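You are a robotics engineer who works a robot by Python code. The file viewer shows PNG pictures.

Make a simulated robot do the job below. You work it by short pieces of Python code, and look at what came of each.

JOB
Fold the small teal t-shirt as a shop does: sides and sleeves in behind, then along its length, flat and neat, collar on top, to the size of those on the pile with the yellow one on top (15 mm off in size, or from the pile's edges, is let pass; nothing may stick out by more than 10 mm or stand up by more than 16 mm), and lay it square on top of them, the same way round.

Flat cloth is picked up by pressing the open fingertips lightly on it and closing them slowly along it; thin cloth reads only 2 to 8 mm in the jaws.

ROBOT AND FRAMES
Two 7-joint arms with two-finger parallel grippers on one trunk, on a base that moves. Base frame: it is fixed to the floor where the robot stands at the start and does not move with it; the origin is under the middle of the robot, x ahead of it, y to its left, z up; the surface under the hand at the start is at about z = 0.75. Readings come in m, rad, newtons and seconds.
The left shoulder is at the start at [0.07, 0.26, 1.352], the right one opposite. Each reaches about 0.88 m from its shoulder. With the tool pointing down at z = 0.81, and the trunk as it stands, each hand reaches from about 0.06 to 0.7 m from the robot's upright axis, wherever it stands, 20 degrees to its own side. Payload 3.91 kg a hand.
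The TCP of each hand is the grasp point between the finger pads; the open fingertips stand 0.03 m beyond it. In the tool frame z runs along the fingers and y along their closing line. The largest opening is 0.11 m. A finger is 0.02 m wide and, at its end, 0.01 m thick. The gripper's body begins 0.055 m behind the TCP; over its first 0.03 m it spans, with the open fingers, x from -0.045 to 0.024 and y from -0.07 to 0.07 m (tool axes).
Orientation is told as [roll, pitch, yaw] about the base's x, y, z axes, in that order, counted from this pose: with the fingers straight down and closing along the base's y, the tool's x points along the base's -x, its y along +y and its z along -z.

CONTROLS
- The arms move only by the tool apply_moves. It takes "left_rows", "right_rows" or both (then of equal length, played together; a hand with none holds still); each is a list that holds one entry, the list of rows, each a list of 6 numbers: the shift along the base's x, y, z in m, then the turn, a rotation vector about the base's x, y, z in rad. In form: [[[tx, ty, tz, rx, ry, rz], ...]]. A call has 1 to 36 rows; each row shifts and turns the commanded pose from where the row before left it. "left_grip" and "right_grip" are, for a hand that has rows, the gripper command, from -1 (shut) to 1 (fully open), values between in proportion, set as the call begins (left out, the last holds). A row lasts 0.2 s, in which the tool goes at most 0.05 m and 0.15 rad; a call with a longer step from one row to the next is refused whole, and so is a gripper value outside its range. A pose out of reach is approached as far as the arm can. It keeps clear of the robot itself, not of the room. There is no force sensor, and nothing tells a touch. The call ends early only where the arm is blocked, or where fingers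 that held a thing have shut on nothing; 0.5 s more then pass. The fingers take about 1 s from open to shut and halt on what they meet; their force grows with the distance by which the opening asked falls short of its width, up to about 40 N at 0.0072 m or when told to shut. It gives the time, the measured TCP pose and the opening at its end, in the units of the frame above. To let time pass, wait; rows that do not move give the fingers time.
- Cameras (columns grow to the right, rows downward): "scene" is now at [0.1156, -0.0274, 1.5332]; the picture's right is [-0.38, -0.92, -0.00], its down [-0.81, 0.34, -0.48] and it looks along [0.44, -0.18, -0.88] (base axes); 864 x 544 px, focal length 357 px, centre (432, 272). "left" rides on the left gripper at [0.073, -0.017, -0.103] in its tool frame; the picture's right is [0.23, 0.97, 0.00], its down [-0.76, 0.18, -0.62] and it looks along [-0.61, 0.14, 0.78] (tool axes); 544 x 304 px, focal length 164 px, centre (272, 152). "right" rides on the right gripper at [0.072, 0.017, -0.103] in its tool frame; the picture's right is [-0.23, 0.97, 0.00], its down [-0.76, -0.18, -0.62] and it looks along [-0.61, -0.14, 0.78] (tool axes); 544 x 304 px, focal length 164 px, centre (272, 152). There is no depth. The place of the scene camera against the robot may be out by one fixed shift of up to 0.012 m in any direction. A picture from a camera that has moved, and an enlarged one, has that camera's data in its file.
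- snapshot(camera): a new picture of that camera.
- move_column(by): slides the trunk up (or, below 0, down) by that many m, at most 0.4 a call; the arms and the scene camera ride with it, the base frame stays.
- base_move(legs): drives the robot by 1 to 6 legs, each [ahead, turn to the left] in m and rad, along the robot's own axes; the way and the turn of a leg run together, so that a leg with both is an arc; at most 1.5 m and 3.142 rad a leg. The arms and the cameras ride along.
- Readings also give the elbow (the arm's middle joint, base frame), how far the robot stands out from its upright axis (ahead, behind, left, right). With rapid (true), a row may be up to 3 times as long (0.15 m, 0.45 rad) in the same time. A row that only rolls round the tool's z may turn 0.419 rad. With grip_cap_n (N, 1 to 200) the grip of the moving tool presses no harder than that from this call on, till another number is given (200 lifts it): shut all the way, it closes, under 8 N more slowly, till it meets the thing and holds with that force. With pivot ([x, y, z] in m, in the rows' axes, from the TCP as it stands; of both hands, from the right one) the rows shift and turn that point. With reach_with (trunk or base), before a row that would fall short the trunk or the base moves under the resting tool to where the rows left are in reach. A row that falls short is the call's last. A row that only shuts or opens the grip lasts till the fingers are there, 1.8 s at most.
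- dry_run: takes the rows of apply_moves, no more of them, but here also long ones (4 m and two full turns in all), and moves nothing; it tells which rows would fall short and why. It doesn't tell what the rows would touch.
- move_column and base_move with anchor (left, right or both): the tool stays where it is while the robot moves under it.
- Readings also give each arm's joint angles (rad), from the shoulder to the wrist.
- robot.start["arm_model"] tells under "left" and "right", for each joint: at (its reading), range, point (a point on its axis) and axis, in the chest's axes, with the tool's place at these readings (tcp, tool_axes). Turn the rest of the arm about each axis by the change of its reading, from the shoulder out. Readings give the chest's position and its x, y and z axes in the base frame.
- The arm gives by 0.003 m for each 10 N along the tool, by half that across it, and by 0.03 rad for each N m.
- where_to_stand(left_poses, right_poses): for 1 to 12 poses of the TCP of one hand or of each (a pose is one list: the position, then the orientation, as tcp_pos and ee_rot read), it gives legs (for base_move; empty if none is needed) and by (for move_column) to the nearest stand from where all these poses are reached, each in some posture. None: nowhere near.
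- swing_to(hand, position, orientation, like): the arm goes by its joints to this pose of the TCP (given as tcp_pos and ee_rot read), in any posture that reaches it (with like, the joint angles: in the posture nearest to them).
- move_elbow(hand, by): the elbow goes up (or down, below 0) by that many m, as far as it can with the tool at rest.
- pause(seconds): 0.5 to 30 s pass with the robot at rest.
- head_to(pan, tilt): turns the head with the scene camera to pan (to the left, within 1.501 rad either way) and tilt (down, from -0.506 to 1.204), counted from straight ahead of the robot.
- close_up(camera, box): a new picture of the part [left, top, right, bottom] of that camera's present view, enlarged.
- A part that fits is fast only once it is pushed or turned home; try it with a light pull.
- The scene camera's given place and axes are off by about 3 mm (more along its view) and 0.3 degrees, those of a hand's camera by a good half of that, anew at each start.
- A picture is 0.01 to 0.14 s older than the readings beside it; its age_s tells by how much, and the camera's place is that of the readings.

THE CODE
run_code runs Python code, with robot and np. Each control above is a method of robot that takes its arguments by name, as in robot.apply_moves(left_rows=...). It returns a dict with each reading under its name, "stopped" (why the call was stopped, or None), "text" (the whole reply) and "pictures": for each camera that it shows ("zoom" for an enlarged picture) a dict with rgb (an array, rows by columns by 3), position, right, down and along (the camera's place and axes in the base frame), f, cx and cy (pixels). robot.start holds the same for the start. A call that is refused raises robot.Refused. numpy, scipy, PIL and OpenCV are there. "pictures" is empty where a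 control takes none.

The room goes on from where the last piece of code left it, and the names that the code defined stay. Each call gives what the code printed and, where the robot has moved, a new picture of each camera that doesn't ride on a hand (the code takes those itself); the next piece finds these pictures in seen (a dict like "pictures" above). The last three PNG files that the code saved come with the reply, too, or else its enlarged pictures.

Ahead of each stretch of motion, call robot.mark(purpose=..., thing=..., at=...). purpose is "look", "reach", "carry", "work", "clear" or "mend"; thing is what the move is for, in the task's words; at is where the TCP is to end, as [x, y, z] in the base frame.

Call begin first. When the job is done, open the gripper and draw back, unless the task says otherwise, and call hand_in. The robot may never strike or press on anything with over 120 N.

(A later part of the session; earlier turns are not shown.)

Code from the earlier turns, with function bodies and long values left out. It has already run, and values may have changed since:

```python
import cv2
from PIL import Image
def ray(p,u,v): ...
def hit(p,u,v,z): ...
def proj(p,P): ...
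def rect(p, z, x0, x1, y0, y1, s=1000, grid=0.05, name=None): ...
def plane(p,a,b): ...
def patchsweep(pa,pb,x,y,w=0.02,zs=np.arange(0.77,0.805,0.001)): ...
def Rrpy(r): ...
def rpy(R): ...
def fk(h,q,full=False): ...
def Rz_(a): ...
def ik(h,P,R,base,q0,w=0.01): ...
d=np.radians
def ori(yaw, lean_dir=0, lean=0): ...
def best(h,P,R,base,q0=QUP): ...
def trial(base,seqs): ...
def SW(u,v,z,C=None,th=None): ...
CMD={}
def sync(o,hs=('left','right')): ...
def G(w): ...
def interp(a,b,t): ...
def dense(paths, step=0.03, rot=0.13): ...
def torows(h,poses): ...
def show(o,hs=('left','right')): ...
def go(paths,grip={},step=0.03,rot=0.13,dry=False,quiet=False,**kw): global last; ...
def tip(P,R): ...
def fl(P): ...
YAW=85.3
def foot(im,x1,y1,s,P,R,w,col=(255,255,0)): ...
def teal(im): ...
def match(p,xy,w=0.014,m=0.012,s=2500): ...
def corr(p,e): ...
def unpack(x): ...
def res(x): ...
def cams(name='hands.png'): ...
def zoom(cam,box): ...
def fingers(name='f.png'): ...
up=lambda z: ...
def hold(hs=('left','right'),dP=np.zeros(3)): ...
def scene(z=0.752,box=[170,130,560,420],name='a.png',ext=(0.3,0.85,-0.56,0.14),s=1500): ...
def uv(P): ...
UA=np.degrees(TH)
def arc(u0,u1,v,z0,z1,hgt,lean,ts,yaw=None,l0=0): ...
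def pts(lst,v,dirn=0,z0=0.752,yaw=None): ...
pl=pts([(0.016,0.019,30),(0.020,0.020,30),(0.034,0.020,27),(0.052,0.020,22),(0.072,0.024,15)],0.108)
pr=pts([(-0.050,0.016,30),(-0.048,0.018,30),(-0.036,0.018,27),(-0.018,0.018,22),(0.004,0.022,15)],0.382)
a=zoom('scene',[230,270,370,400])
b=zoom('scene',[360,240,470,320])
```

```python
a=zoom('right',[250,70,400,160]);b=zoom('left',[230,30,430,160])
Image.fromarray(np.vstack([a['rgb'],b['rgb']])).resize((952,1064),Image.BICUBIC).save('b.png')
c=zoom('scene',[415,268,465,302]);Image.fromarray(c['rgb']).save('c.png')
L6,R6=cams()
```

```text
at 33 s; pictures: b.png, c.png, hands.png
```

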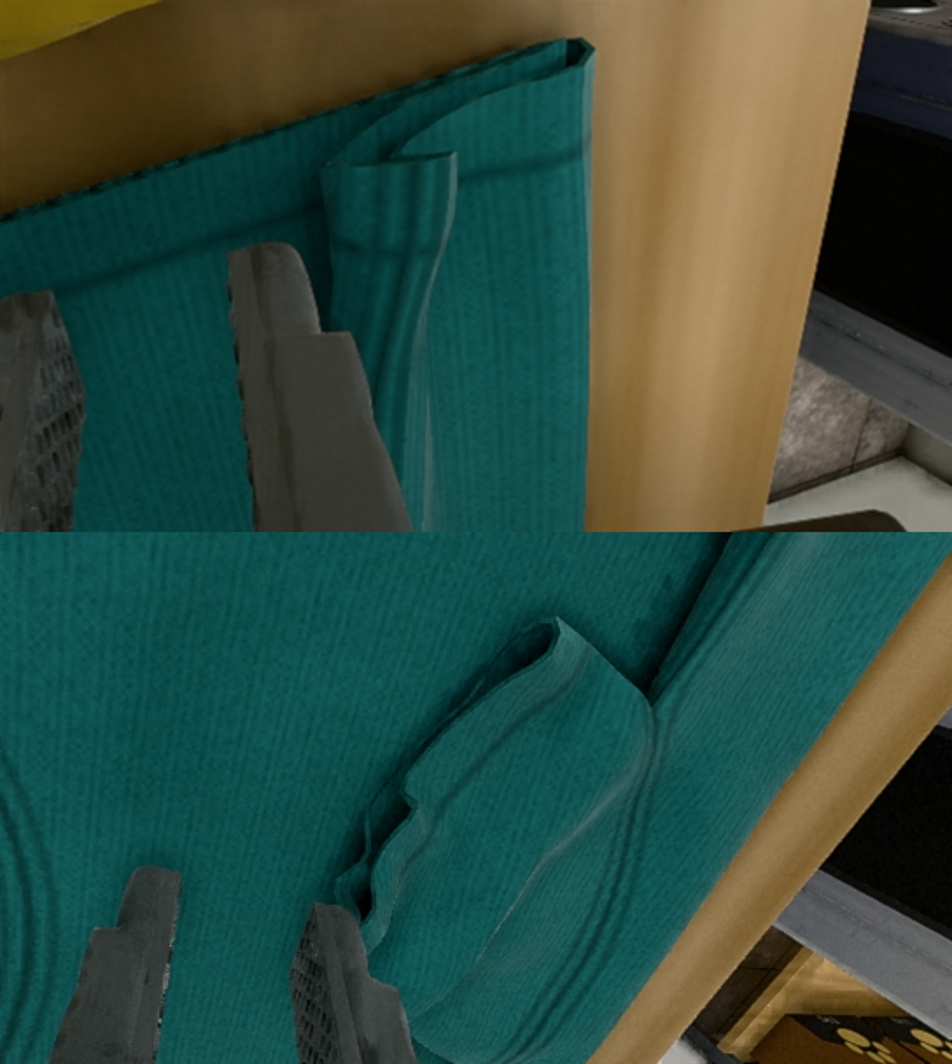

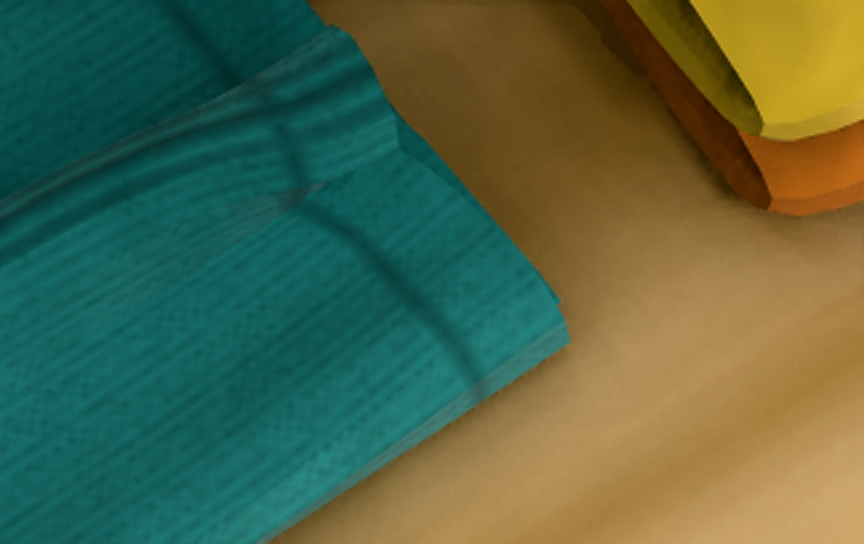

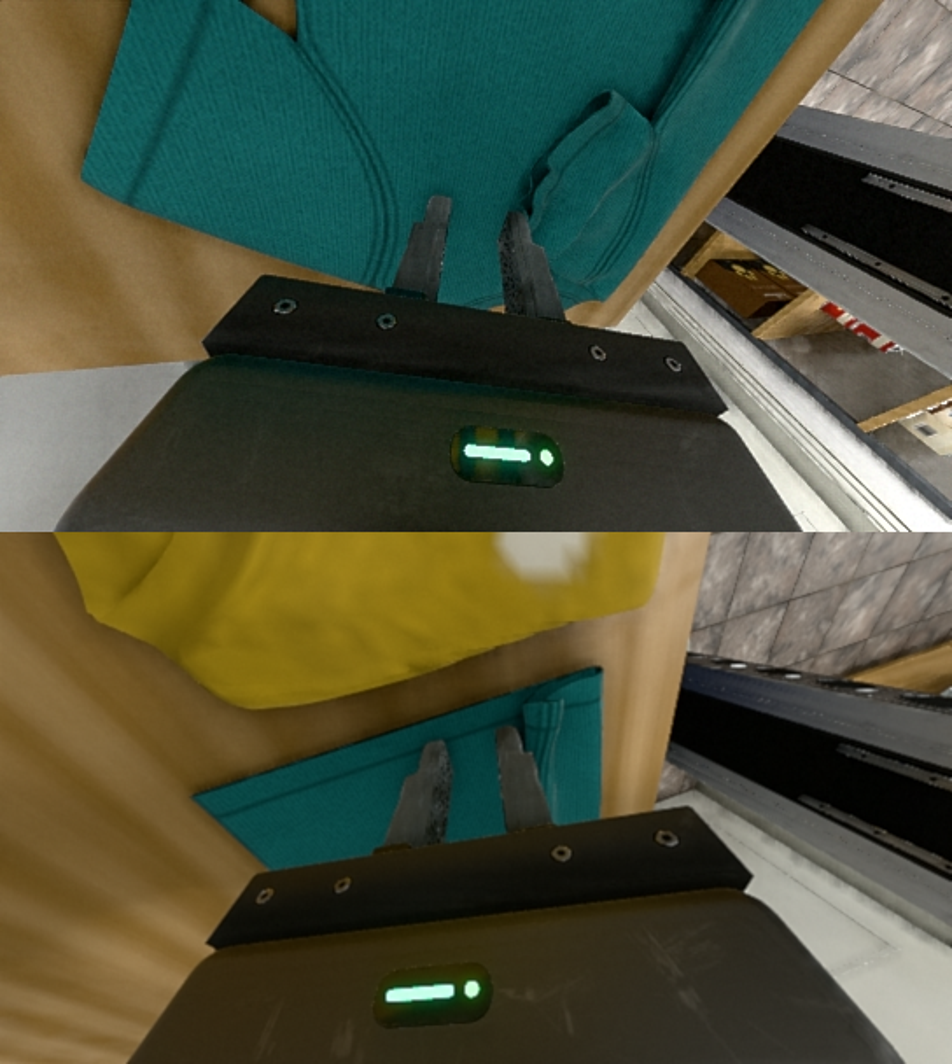

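```python
def tri(*ob):
    A=np.zeros((3,3));bb=np.zeros(3);rs=[]
    for p,u,v in ob:
        r=ray(p,u,v);r/=np.linalg.norm(r);M=np.eye(3)-np.outer(r,r);A+=M;bb+=M@p['position'];rs.append((M,p['position']))
    X=np.linalg.solve(A,bb);return X,max(np.linalg.norm(M@(X-o)) for M,o in rs)
def rep(n,X): print(n,X[0].round(4),'uv',uv(X[0]),'miss %.4f'%X[1])
rep('A',tri((a,328/1.75,167/1.75),(c,335,27)))
rep('B',tri((a,455/1.75,155/1.75),(c,398,150)))
rep('foldtop',tri((a,592/1.75,52/1.75),(c,567,325)))
sb=zoom('scene',[270,300,350,350]);Image.fromarray(sb['rgb']).save('c.png')
A=rect(sb,0.757,0.48,0.63,-0.13,0.05,3500,0.02);B=rect(b,0.757,0.48,0.63,-0.13,0.05,3500,0.02)
Image.fromarray(np.hstack([A,B])).save('a.png')
```

```text
A [ 0.4893 -0.314   0.7638] uv [-0.0288  0.3966] miss 0.0001
B [ 0.4692 -0.3081  0.7651] uv [-0.0494  0.3923] miss 0.0003
foldtop [ 0.4388 -0.3114  0.7559] uv [-0.0794  0.398 ] miss 0.0001
at 33 s; pictures: c.png, a.png
```

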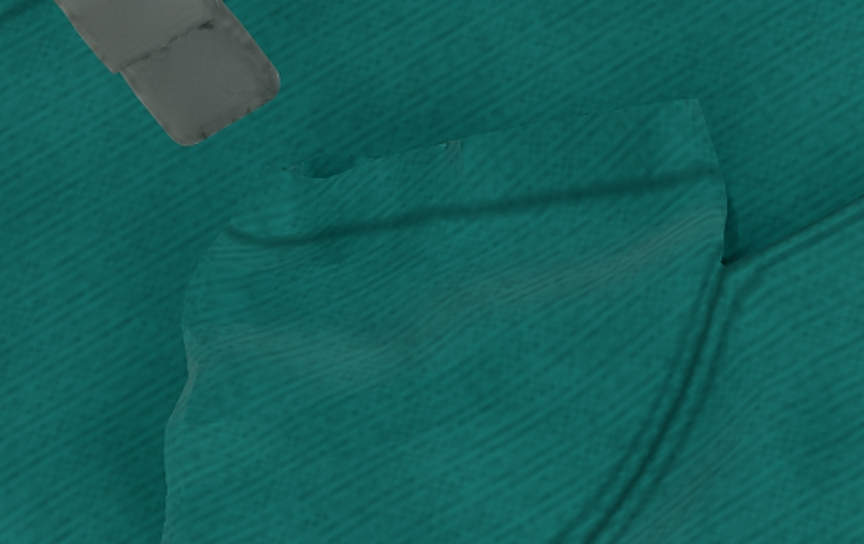

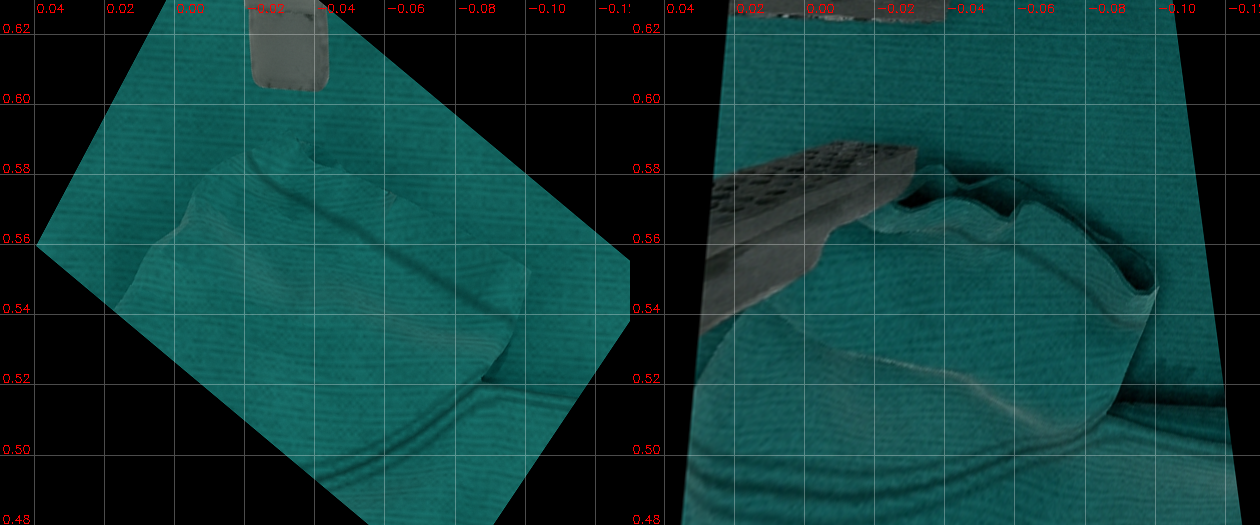

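```python
pl=pts([(0.045,0.036,8),(0.005,0.036,-4),(-0.022,0.024,-12),(-0.026,0.010,-15),(-0.012,0.008,-15),(0.008,0.008,-15),(0.028,0.008,-15),(0.048,0.008,-15),(0.068,0.008,-15),(0.088,0.012,-12),(0.11,0.025,-8)],0.118)
pr=pts([(-0.015,0.030,8),(-0.045,0.030,-4),(-0.066,0.022,-12),(-0.068,0.009,-15),(-0.058,0.008,-15),(-0.045,0.008,-15),(-0.032,0.008,-15),(-0.018,0.008,-15),(-0.002,0.008,-15),(0.015,0.012,-12),(0.04,0.025,-8)],0.386)
go({'left':pl,'right':pr},dry=True,step=0.05,rot=0.145)
robot.mark(purpose='work',thing='teal t-shirt, smooth near flap',at=fl(pl[-1][0]))
o=go({'left':pl,'right':pr},grip={'left':0.0,'right':0.0},step=0.05,rot=0.145)
S5=scene(box=[220,200,480,410],ext=(0.38,0.72,-0.36,0.12),s=2200)
a=zoom('right',[270,70,420,160]);b=zoom('left',[250,30,450,160])
Image.fromarray(np.vstack([a['rgb'],b['rgb']])).resize((952,1064),Image.BICUBIC).save('b.png')
```

```text
12 rows; every row is in reach
t 36.2 stopped None
left [ 0.6456 -0.0466  0.8056] err mm [-0.4  0.5 -1.1] rot err [0.002 0.001 0.   ] gap 0.0 q [1.494, 0.195, -2.166, 1.562, -0.965, -0.208, -1.553]
right [ 0.5544 -0.3083  0.8052] err mm [-0.2  0.3 -1.5] rot err [0.002 0.003 0.002] gap 0.0 q [1.457, 0.3, -2.093, 1.625, -0.955, -0.257, 1.079]
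at 36 s; pictures: scene, a.png, b.png
```

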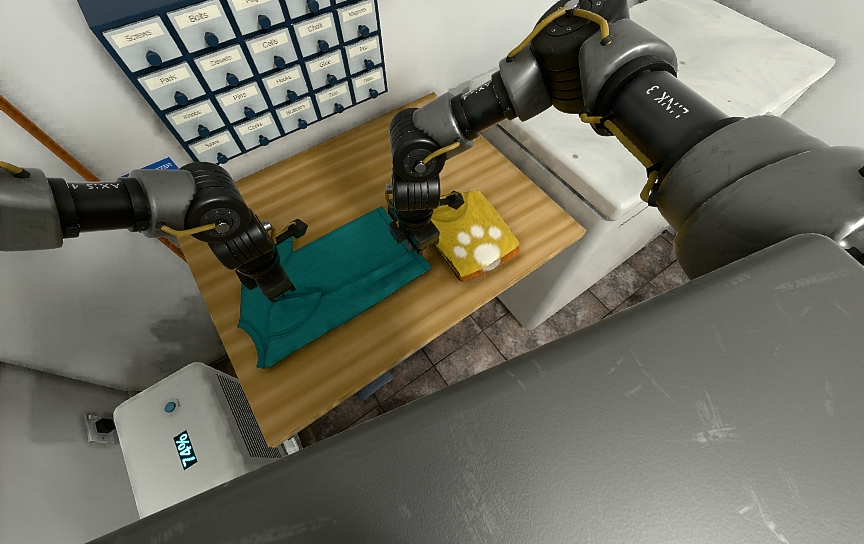

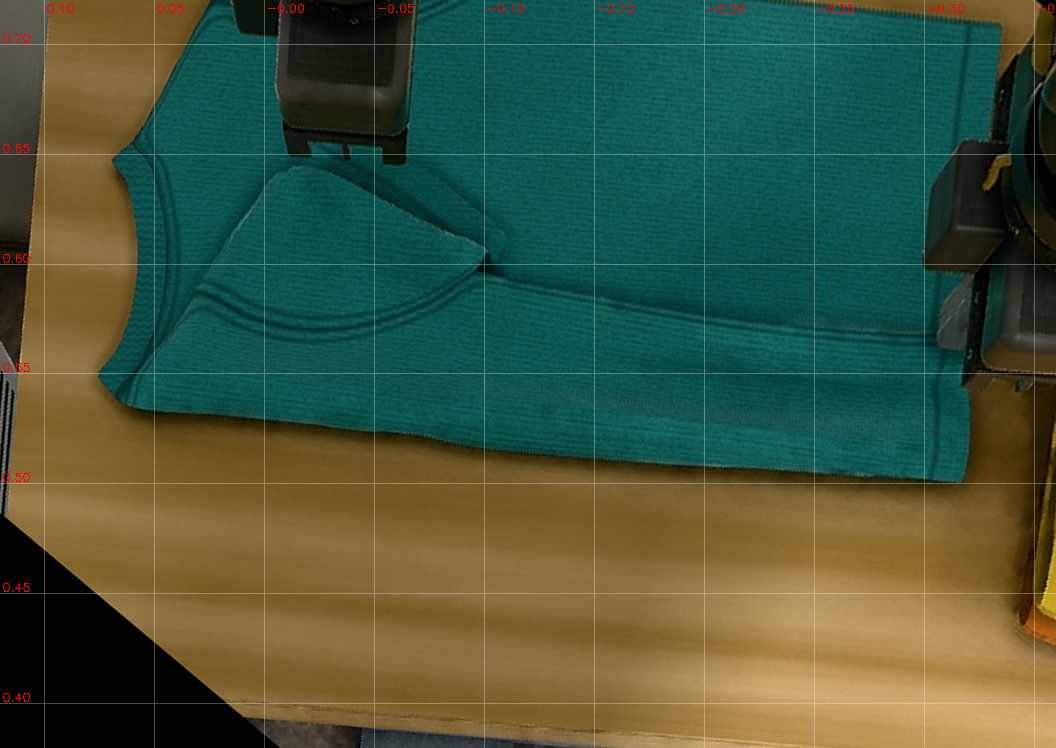

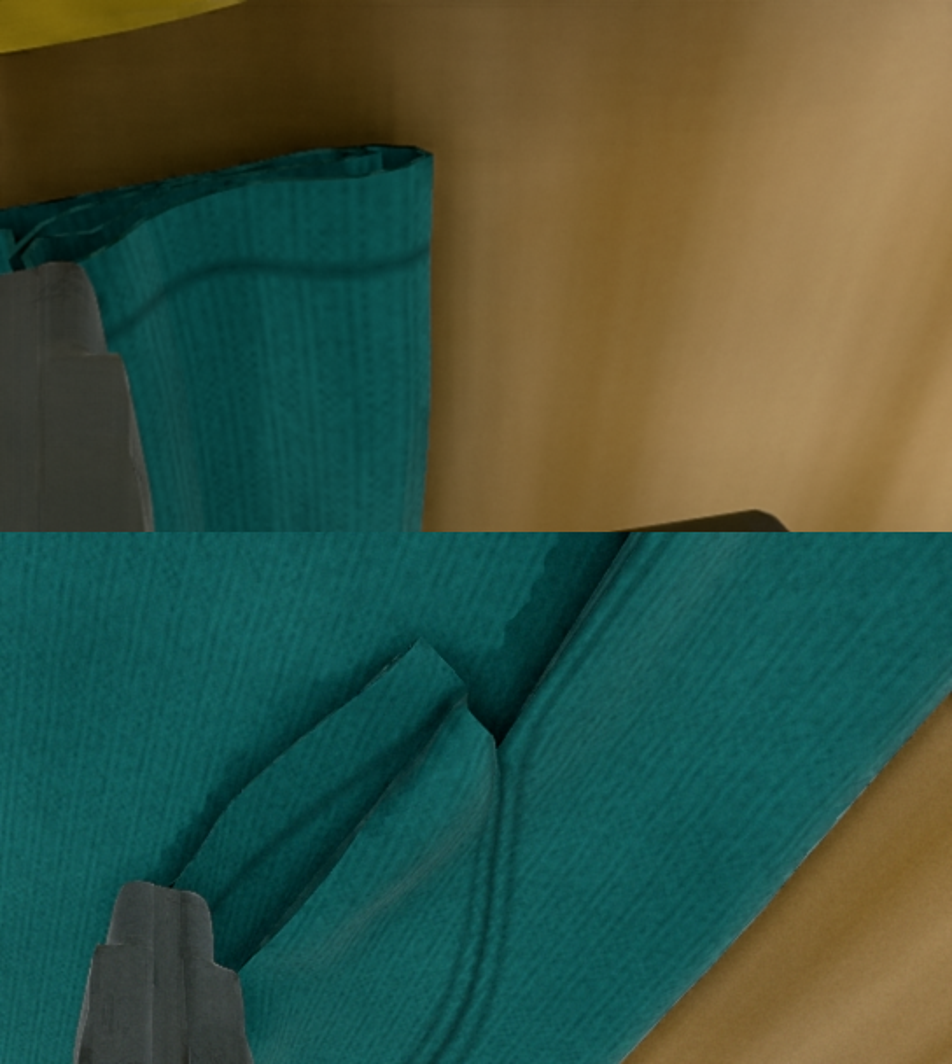

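```python
S6=scene(box=[210,170,480,390],ext=(0.45,0.87,-0.38,0.12),s=2100)
L6,R6=cams()
c=zoom('scene',[230,260,350,380]);Image.fromarray(c['rgb']).save('c.png')
```

```text
at 36 s; pictures: a.png, hands.png, c.png
```

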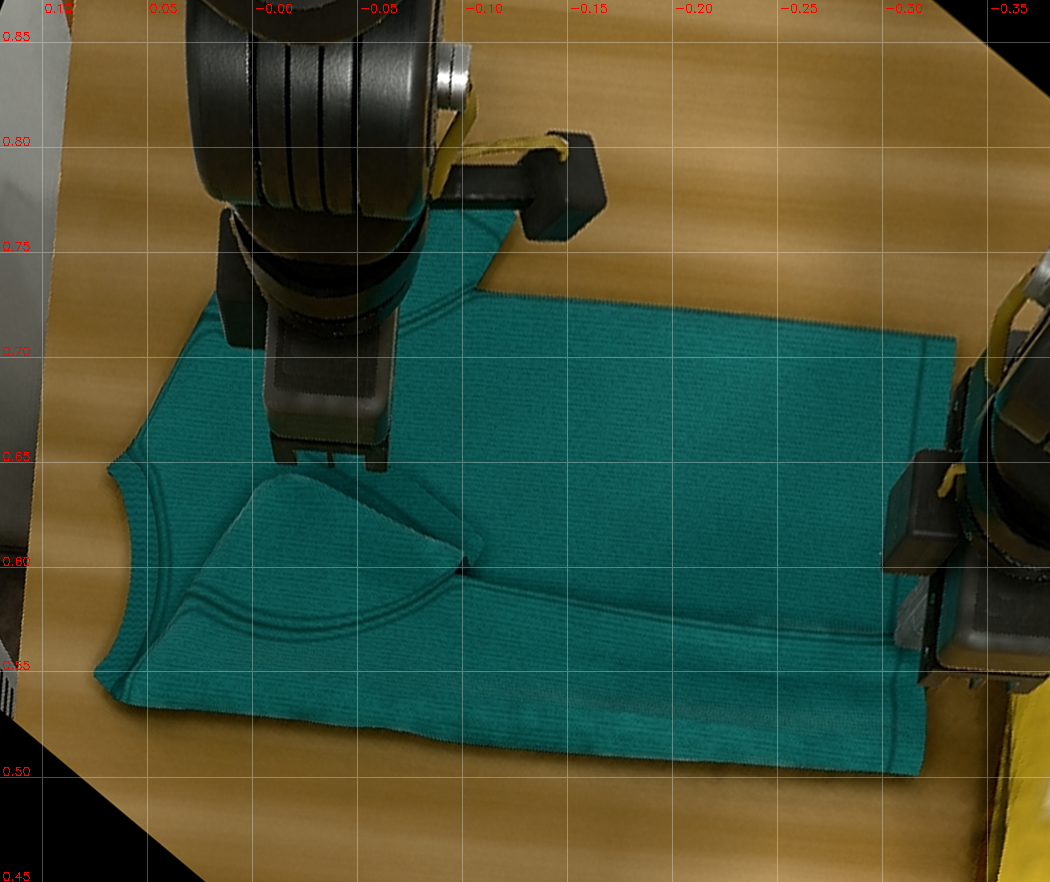

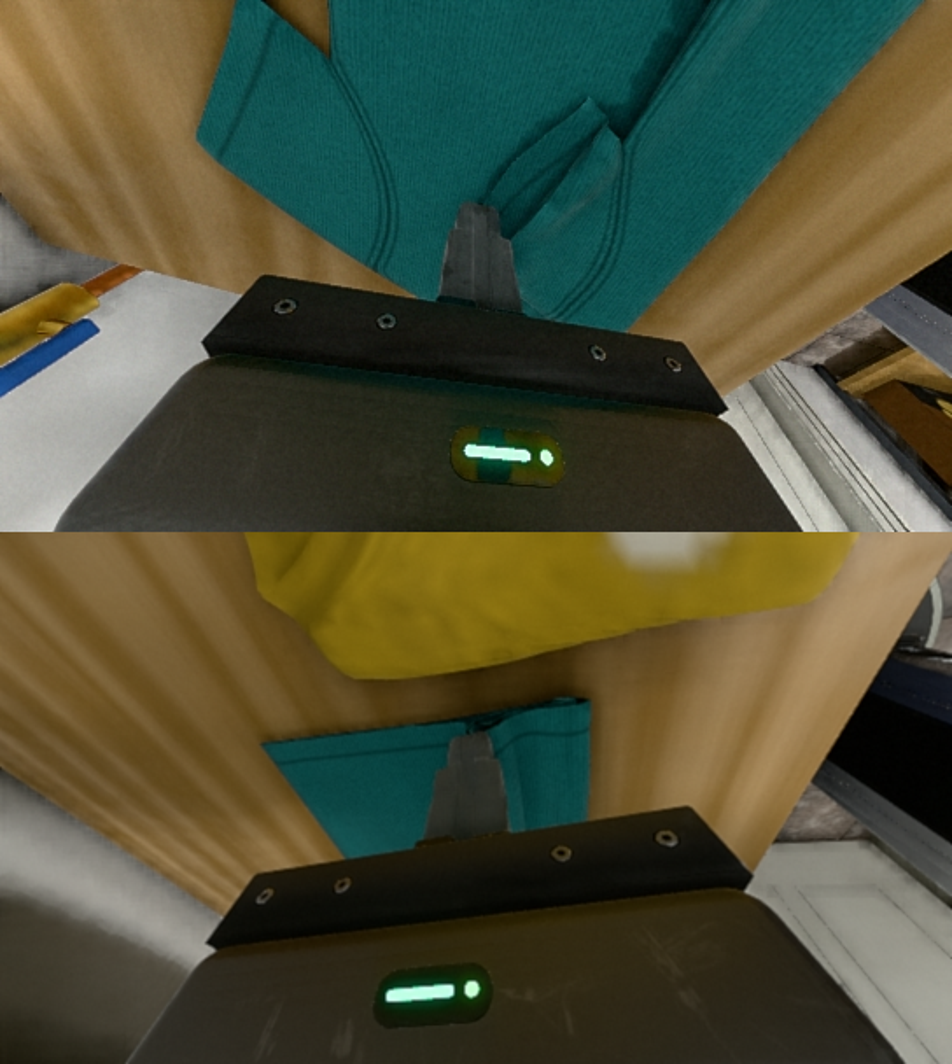

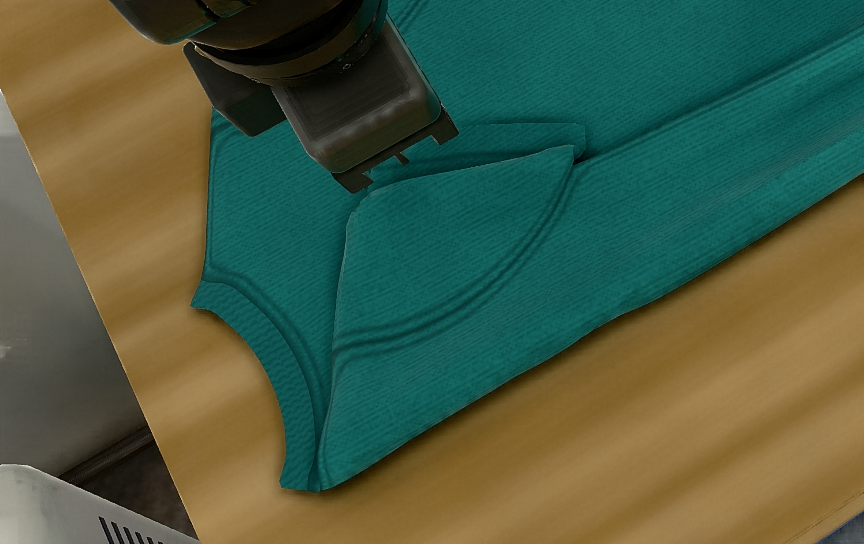

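```python
C0=np.array([0.598,0.072]);TH=d(-5.2);UA=np.degrees(TH);YAW=90+UA
U=np.array([np.cos(TH),np.sin(TH),0]);V=np.array([np.sin(TH),-np.cos(TH),0]);Rv=ori(YAW)
robot.mark(purpose='mend',thing='teal t-shirt, re-grasp near flap',at=[0.655,-0.04,0.785])
o=go({'left':[tip([0.657,-0.042,0.783],Rv)],'right':[tip([0.558,-0.305,0.783],Rv)]},grip={'left':0.036,'right':0.04})
a=zoom('right',[210,60,360,150]);b=zoom('left',[200,40,380,150])
Image.fromarray(np.vstack([a['rgb'],b['rgb']])).resize((952,1064),Image.BICUBIC).save('b.png')
c=zoom('scene',[385,235,450,280]);Image.fromarray(c['rgb']).save('c.png')
e=zoom('scene',[250,270,340,330]);Image.fromarray(e['rgb']).save('e.png')
```

```text
t 37.2 stopped None
left [ 0.6566 -0.0416  0.8123] err mm [-0.4  0.4 -0.7] rot err [ 0.     0.005 -0.002] gap 0.036 q [1.504, 0.209, -2.149, 1.445, -0.976, 0.009, -1.672]
right [ 0.558  -0.305   0.8116] err mm [ 0.   0.  -1.4] rot err [0.002 0.003 0.002] gap 0.04 q [1.47, 0.246, -2.075, 1.503, -1.037, -0.061, 1.051]
at 37 s; pictures: scene, b.png, c.png, e.png
```

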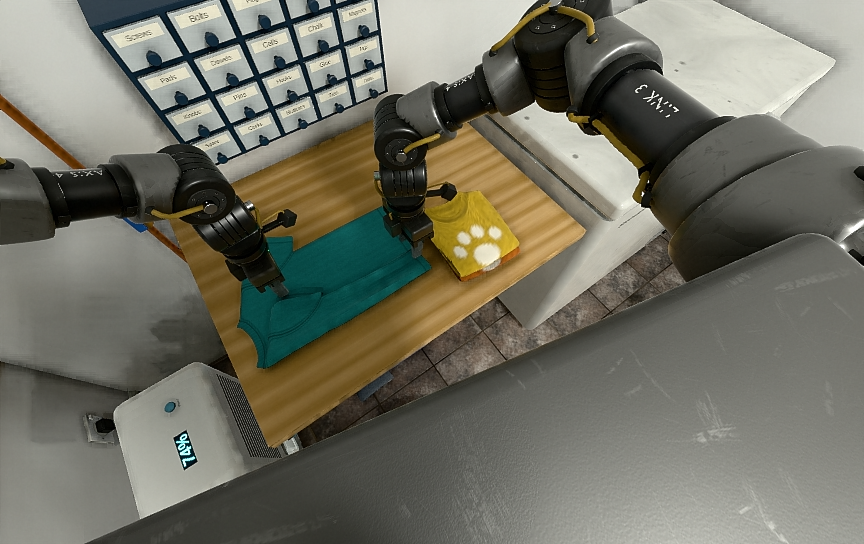

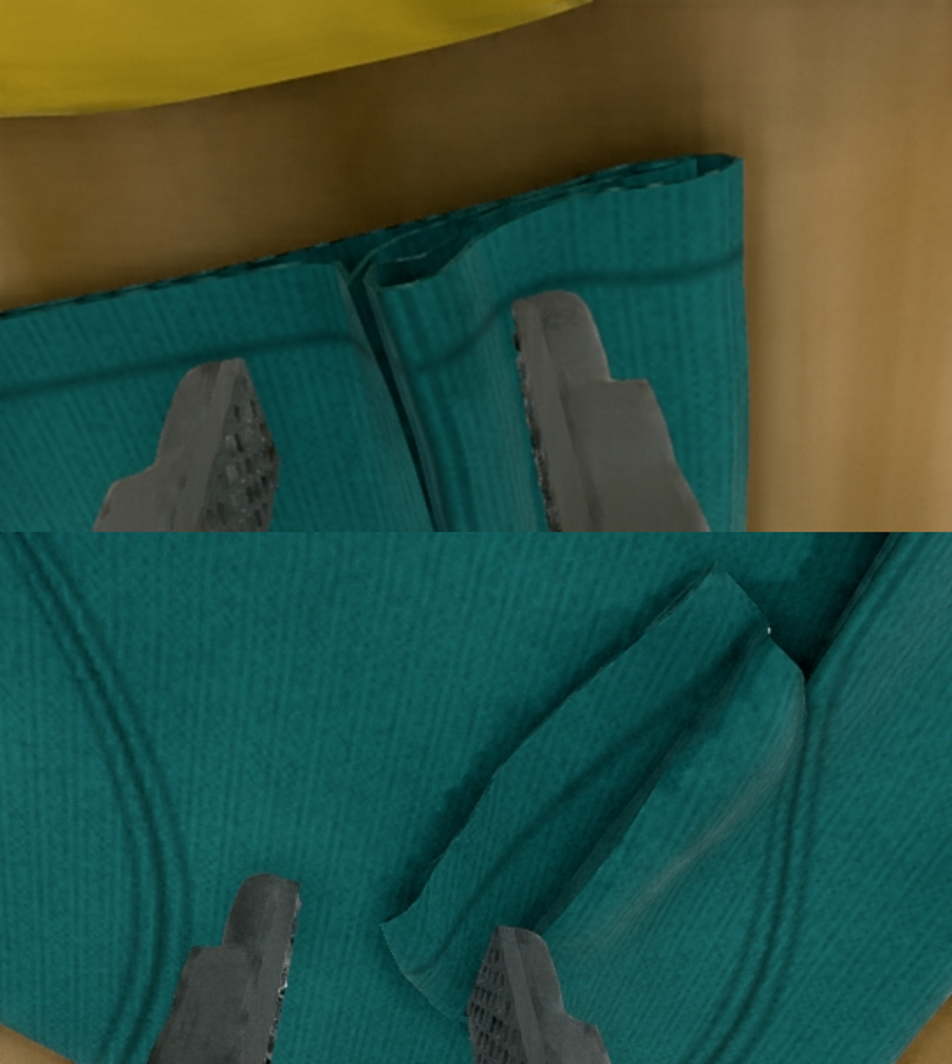

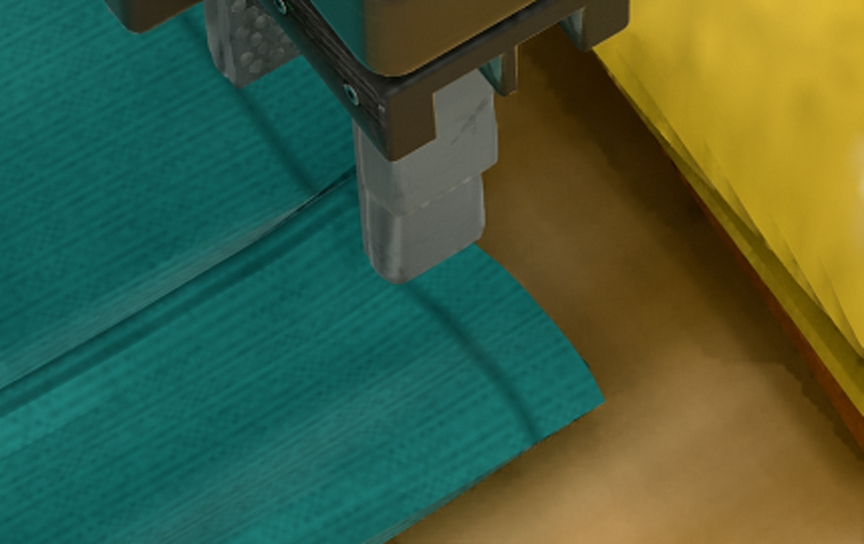

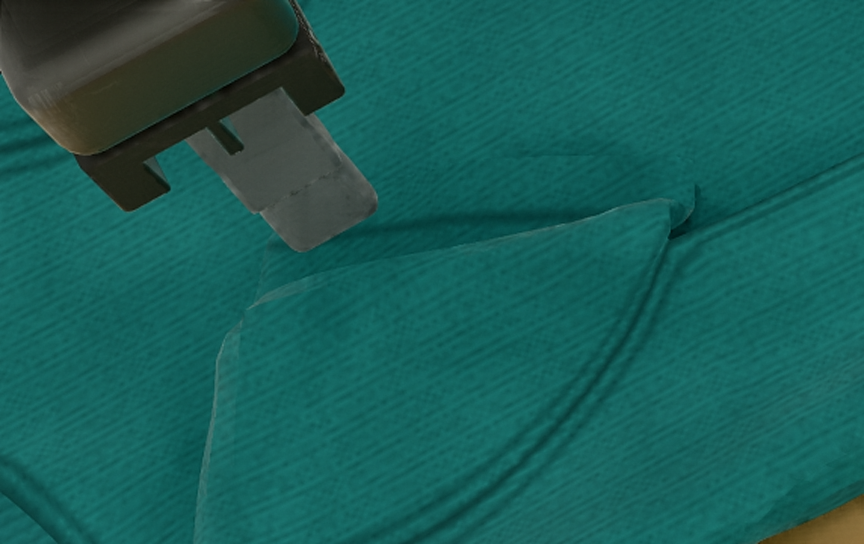

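```python
def rectv(p,vv,u0,u1,z0,z1,s=7000,name=None):
    W=int((u1-u0)*s);H=int((z1-z0)*s)
    us=u1-(np.arange(W)+.5)/s;zs=z1-(np.arange(H)+.5)/s
    P=np.r_[C0,0]+vv*V+us[None,:,None]*U+zs[:,None,None]*np.array([0,0,1.])
    m=proj(p,P).astype(np.float32)-.5
    im=cv2.remap(np.ascontiguousarray(p['rgb']),m[...,0],m[...,1],cv2.INTER_CUBIC);im=np.clip(im.astype(float)*1.7,0,255).astype(np.uint8);ov=im.copy()
    for u in np.arange(np.ceil(u0*100)/100,u1,0.01): cc=int((u1-u)*s);cv2.line(ov,(cc,0),(cc,H),(255,255,255),1);cv2.putText(im,'%d'%round(u*1000),(cc+2,12),0,0.45,(255,0,0),1);cv2.putText(ov,'%d'%round(u*1000),(cc+2,12),0,0.45,(255,0,0),1)
    for z in np.arange(np.ceil(z0*200)/200,z1,0.005): r=int((z1-z)*s);cv2.line(ov,(0,r),(W,r),(255,255,255),1);cv2.putText(im,'%.3f'%z,(2,r-2),0,0.4,(255,0,0),1);cv2.putText(ov,'%.3f'%z,(2,r-2),0,0.4,(255,0,0),1)
    im=cv2.addWeighted(im,0.75,ov,0.25,0)
    if name: Image.fromarray(im).save(name)
    return im
for px in [(10,308),(330,243),(690,153)]: print(uv(hit(a,px[0]/1.75,px[1]/1.75,0.751)))
vv=uv(hit(a,330/1.75,243/1.75,0.751))[1]
rectv(a,vv,-0.075,0.06,0.745,0.785,8000,'c.png')
A=rect(e,0.758,0.58,0.70,-0.13,0.02,4000,0.02);B=rect(b,0.758,0.58,0.70,-0.13,0.02,4000,0.02)
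Image.fromarray(np.clip(np.hstack([A,B])*1.5,0,255).astype(np.uint8)).save('a.png')
rep('lowcuff',tri((b,715/1.75,(567-532)/1.75),(e,692,152)))
print(uv(hit(b,381/1.75,(922-532)/1.75,0.758)),hit(b,381/1.75,(922-532)/1.75,0.758))
```

```text
[0.0624 0.3958]
[0.0032 0.3945]
[-0.0578  0.3959]
lowcuff [ 0.6103 -0.1108  0.7571] uv [0.0288 0.1809] miss 0.0010
[0.0691 0.1027] [ 0.65750849 -0.0364974   0.758     ]
at 37 s; pictures: c.png, a.png
```

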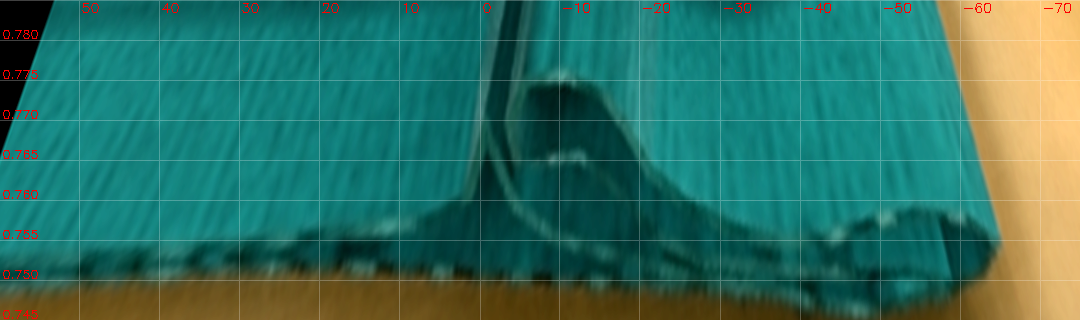

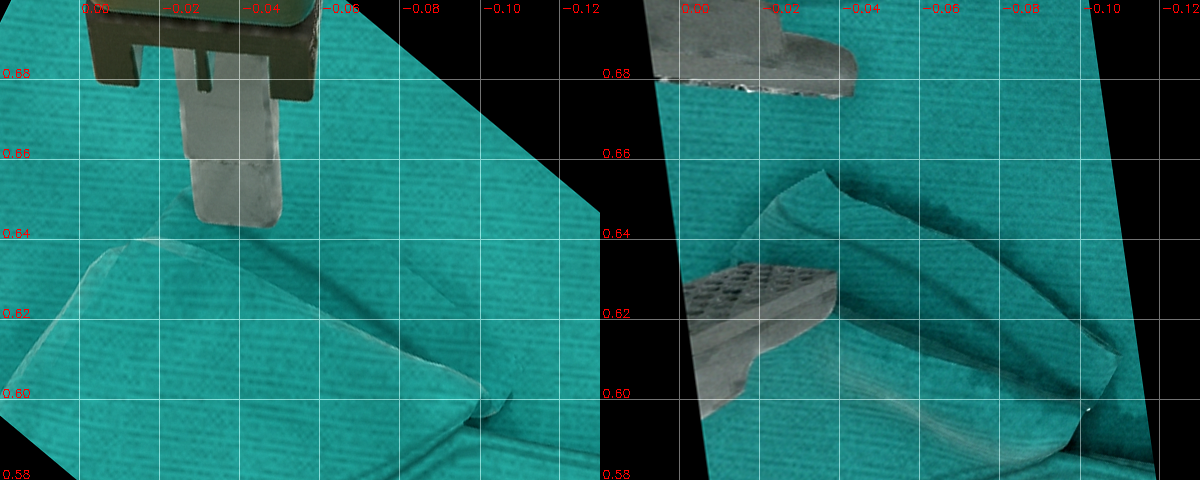

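```python
gl=np.array([0.649,-0.037,0.7558]);gr=SW(-0.0135,0.381,0.7648)
o=go({'left':[tip(gl+[0.003,0,0.022],Rv),tip(gl+[0.002,0,0.009],Rv),tip(gl,Rv)],'right':[tip(gr+up(0.016),Rv),tip(gr+up(0.008),Rv),tip(gr,Rv)]},grip={'left':0.027,'right':0.020})
def fingers(name='f.png',gain=1.4):
    a=zoom('left',[202,75,342,153]);b=zoom('right',[202,75,342,153])
    Image.fromarray(np.clip(np.vstack([a['rgb'],b['rgb']])*gain,0,255).astype(np.uint8)).resize((816,912),Image.BICUBIC).save(name);return a,b
a,b=fingers()
```

```text
t 38.2 stopped None
left [ 0.6491 -0.0366  0.7857] err mm [ 0.1  0.4 -0.1] rot err [ 0.     0.003 -0.002] gap 0.0269 q [1.452, 0.206, -2.166, 1.422, -0.942, -0.024, -1.688]
right [ 0.5499 -0.3063  0.793 ] err mm [-0.1 -0.1 -1.8] rot err [0.002 0.003 0.002] gap 0.02 q [1.431, 0.251, -2.086, 1.494, -1.014, -0.091, 1.037]
at 39 s; pictures: scene, f.png
```

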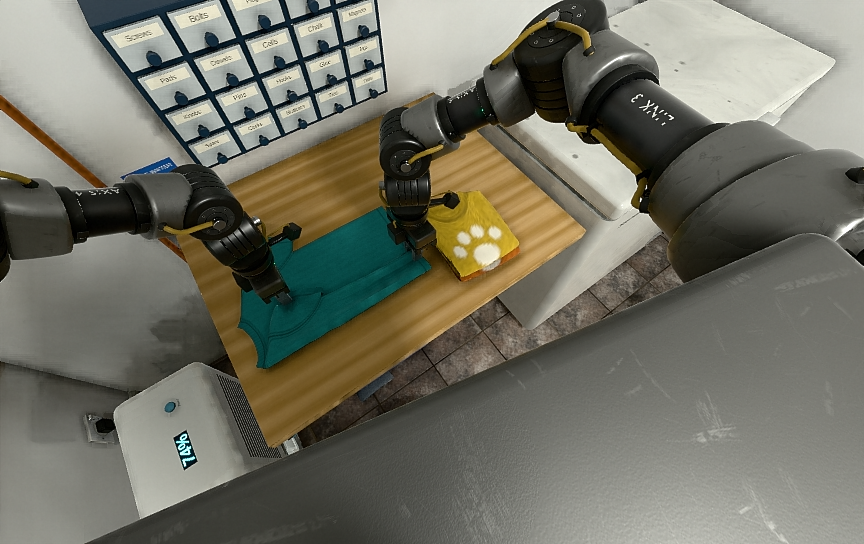

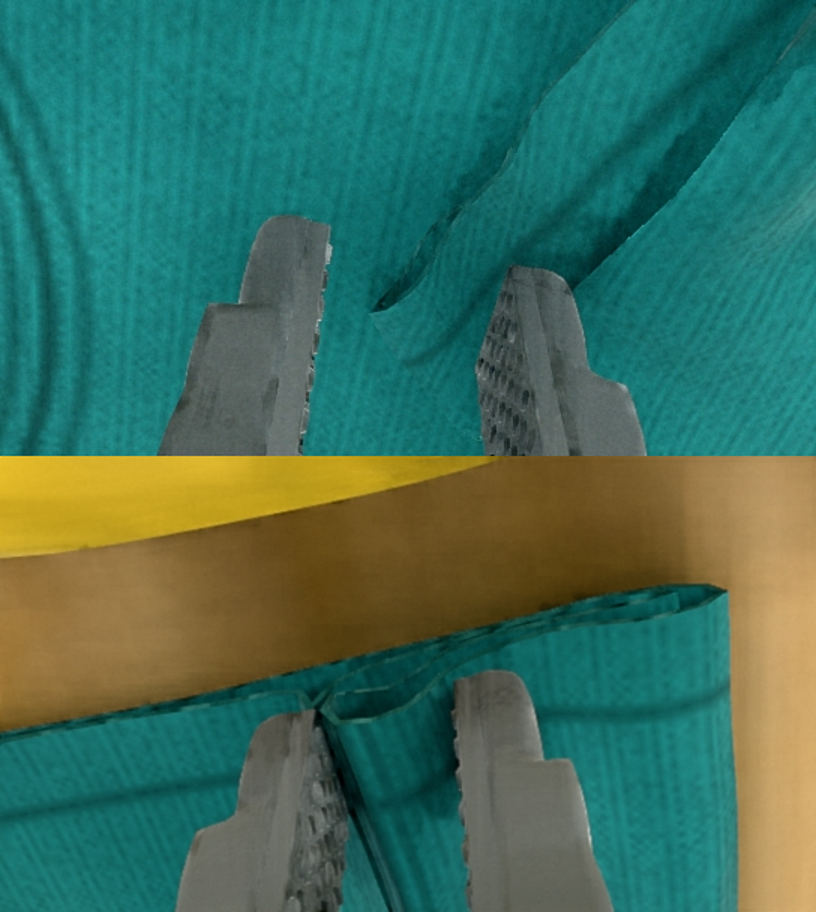

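```python
def shift(dl,dr): return {'left':[(CMD['left'][0]+dl,CMD['left'][1])],'right':[(CMD['right'][0]+dr,CMD['right'][1])]}
o=go(shift(-0.0035*U-up(0.0005),0.0015*U),grip={'left':0.020,'right':0.0165},quiet=True)
o=go(shift(-0.0035*U,0.002*U),grip={'left':0.013,'right':0.013})
fingers('f1.png')
o=go(shift(-0.0045*U,0.003*U),grip={'left':0.0,'right':0.0})
o=go(hold())
fingers('f2.png');
```

```text
t 41.3 stopped None
left [ 0.6423 -0.0357  0.7852] err mm [ 0.3  0.7 -0.1] rot err [ 0.     0.002 -0.   ] gap 0.0129 q [1.45, 0.211, -2.162, 1.452, -0.944, -0.047, -1.669]
right [ 0.5536 -0.3069  0.7929] err mm [ 0.1 -0.4 -1.9] rot err [0.002 0.003 0.002] gap 0.012 q [1.431, 0.246, -2.084, 1.477, -1.014, -0.082, 1.028]
t 42.1 stopped None
left [ 0.637  -0.0351  0.7851] err mm [-0.5  0.9 -0.2] rot err [ 0.     0.003 -0.002] gap 0.0023 q [1.45, 0.215, -2.161, 1.471, -0.948, -0.056, -1.656]
right [ 0.5563 -0.3067  0.793 ] err mm [-0.2  0.1 -1.8] rot err [0.002 0.003 0.002] gap 0.0023 q [1.431, 0.241, -2.084, 1.464, -1.014, -0.075, 1.021]
t 42.4 stopped None
left [ 0.6369 -0.0352  0.7852] err mm [-0.6  0.8 -0.1] rot err [ 0.     0.003 -0.002] gap 0.0023 q [1.45, 0.215, -2.161, 1.471, -0.948, -0.056, -1.656]
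right [ 0.5562 -0.3066  0.793 ] err mm [-0.3  0.2 -1.8] rot err [0.002 0.003 0.002] gap 0.0023 q [1.431, 0.241, -2.084, 1.464, -1.014, -0.077, 1.021]
at 42 s; pictures: scene, f1.png, f2.png
```

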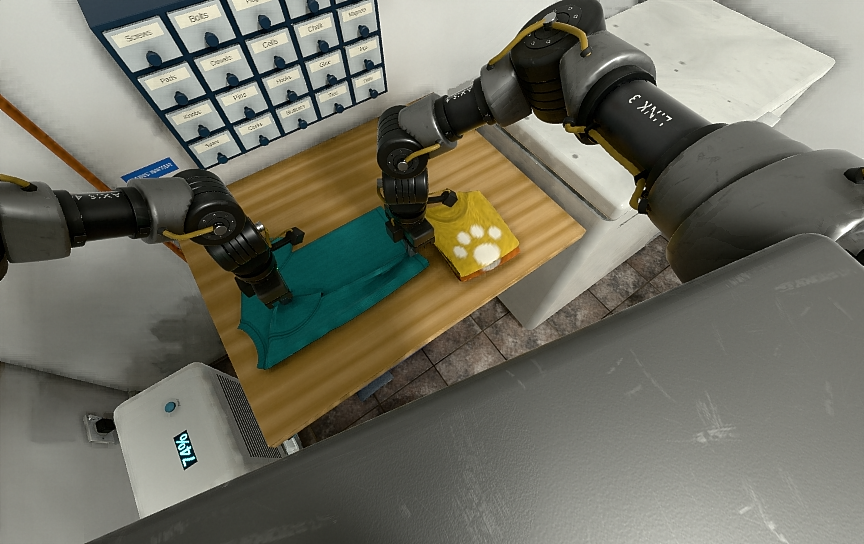

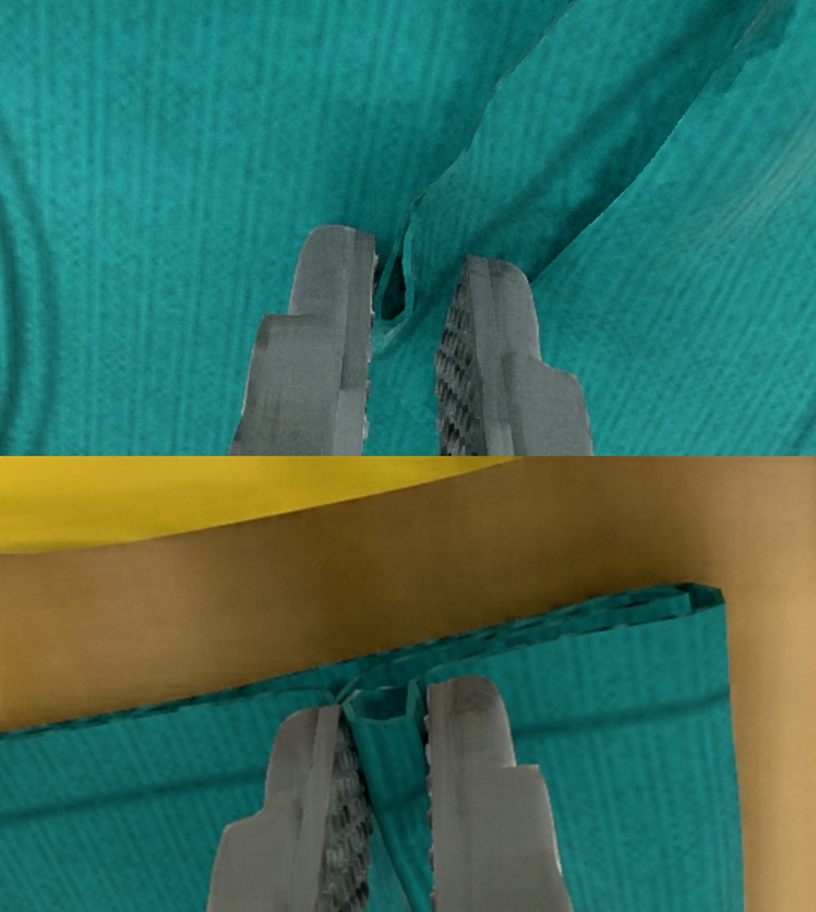

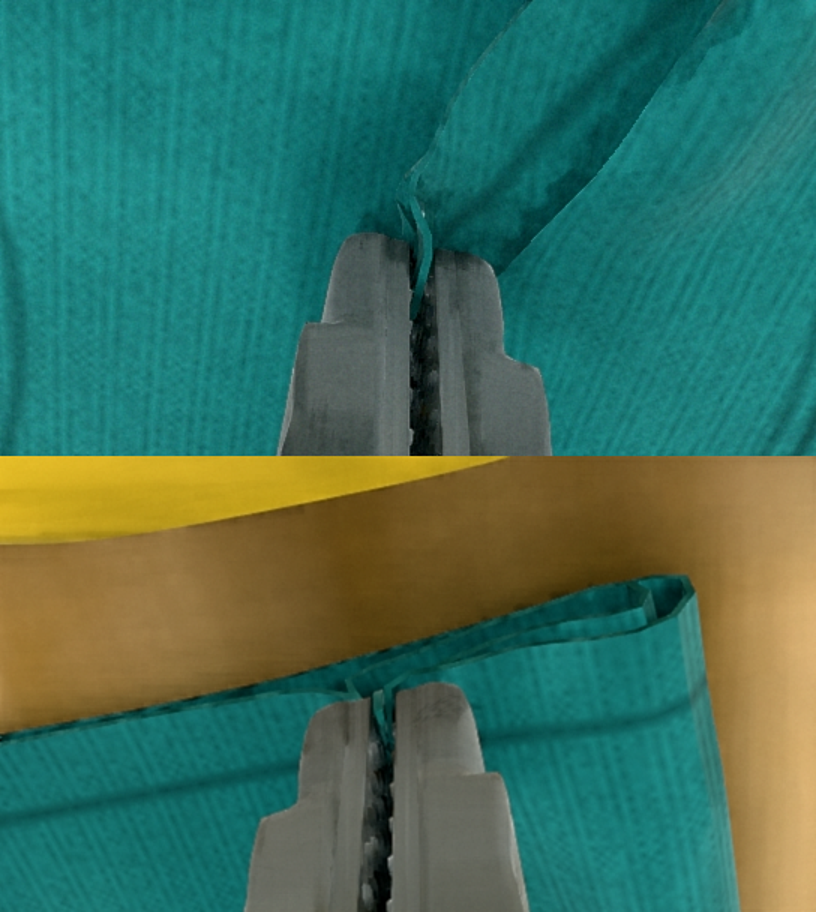

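```python
print(uv(CMD['left'][0]),uv(CMD['right'][0]))
pl=pts([(0.052,0.022,0),(0.042,0.055,0),(0.018,0.092,0),(-0.018,0.124,0),(-0.062,0.140,0),(-0.108,0.134,0),(-0.150,0.110,0),(-0.184,0.076,0),(-0.206,0.044,0),(-0.219,0.026,0)],0.1035)
pr=pts([(-0.010,0.018,0),(-0.017,0.026,0),(-0.028,0.036,0),(-0.043,0.044,0),(-0.060,0.048,0),(-0.077,0.046,0),(-0.092,0.039,0),(-0.104,0.030,0),(-0.111,0.022,0),(-0.115,0.017,0)],0.381)
go({'left':pl,'right':pr},dry=True,step=0.05)
robot.mark(purpose='mend',thing='teal t-shirt, open near flap',at=fl(pl[-1][0]))
o=go({'left':pl,'right':pr},step=0.05)
S6=scene(box=[190,170,500,420],ext=(0.33,0.80,-0.38,0.12),s=2000)
L6,R6=cams()
b=zoom('right',[150,75,350,187]);Image.fromarray(np.clip(b['rgb']*1.5,0,255).astype(np.uint8)).resize((1088,608),Image.BICUBIC).save('b.png')
```

```text
[0.0492 0.1039] [-0.007  0.381]
10 rows; every row is in reach
t 44.9 stopped None
left [ 0.3701 -0.0106  0.8069] err mm [-0.4  0.6 -1.1] rot err [ 0.     0.002 -0.002] gap 0.0022 q [1.349, -0.058, -2.204, 2.239, -1.197, -0.55, -0.668]
right [ 0.4487 -0.2969  0.7976] err mm [-0.2  0.1 -1.4] rot err [0.002 0.003 0.002] gap 0.0023 q [1.415, 0.363, -2.1, 1.902, -1.052, -0.316, 1.278]
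at 45 s; pictures: scene, a.png, hands.png, b.png
```

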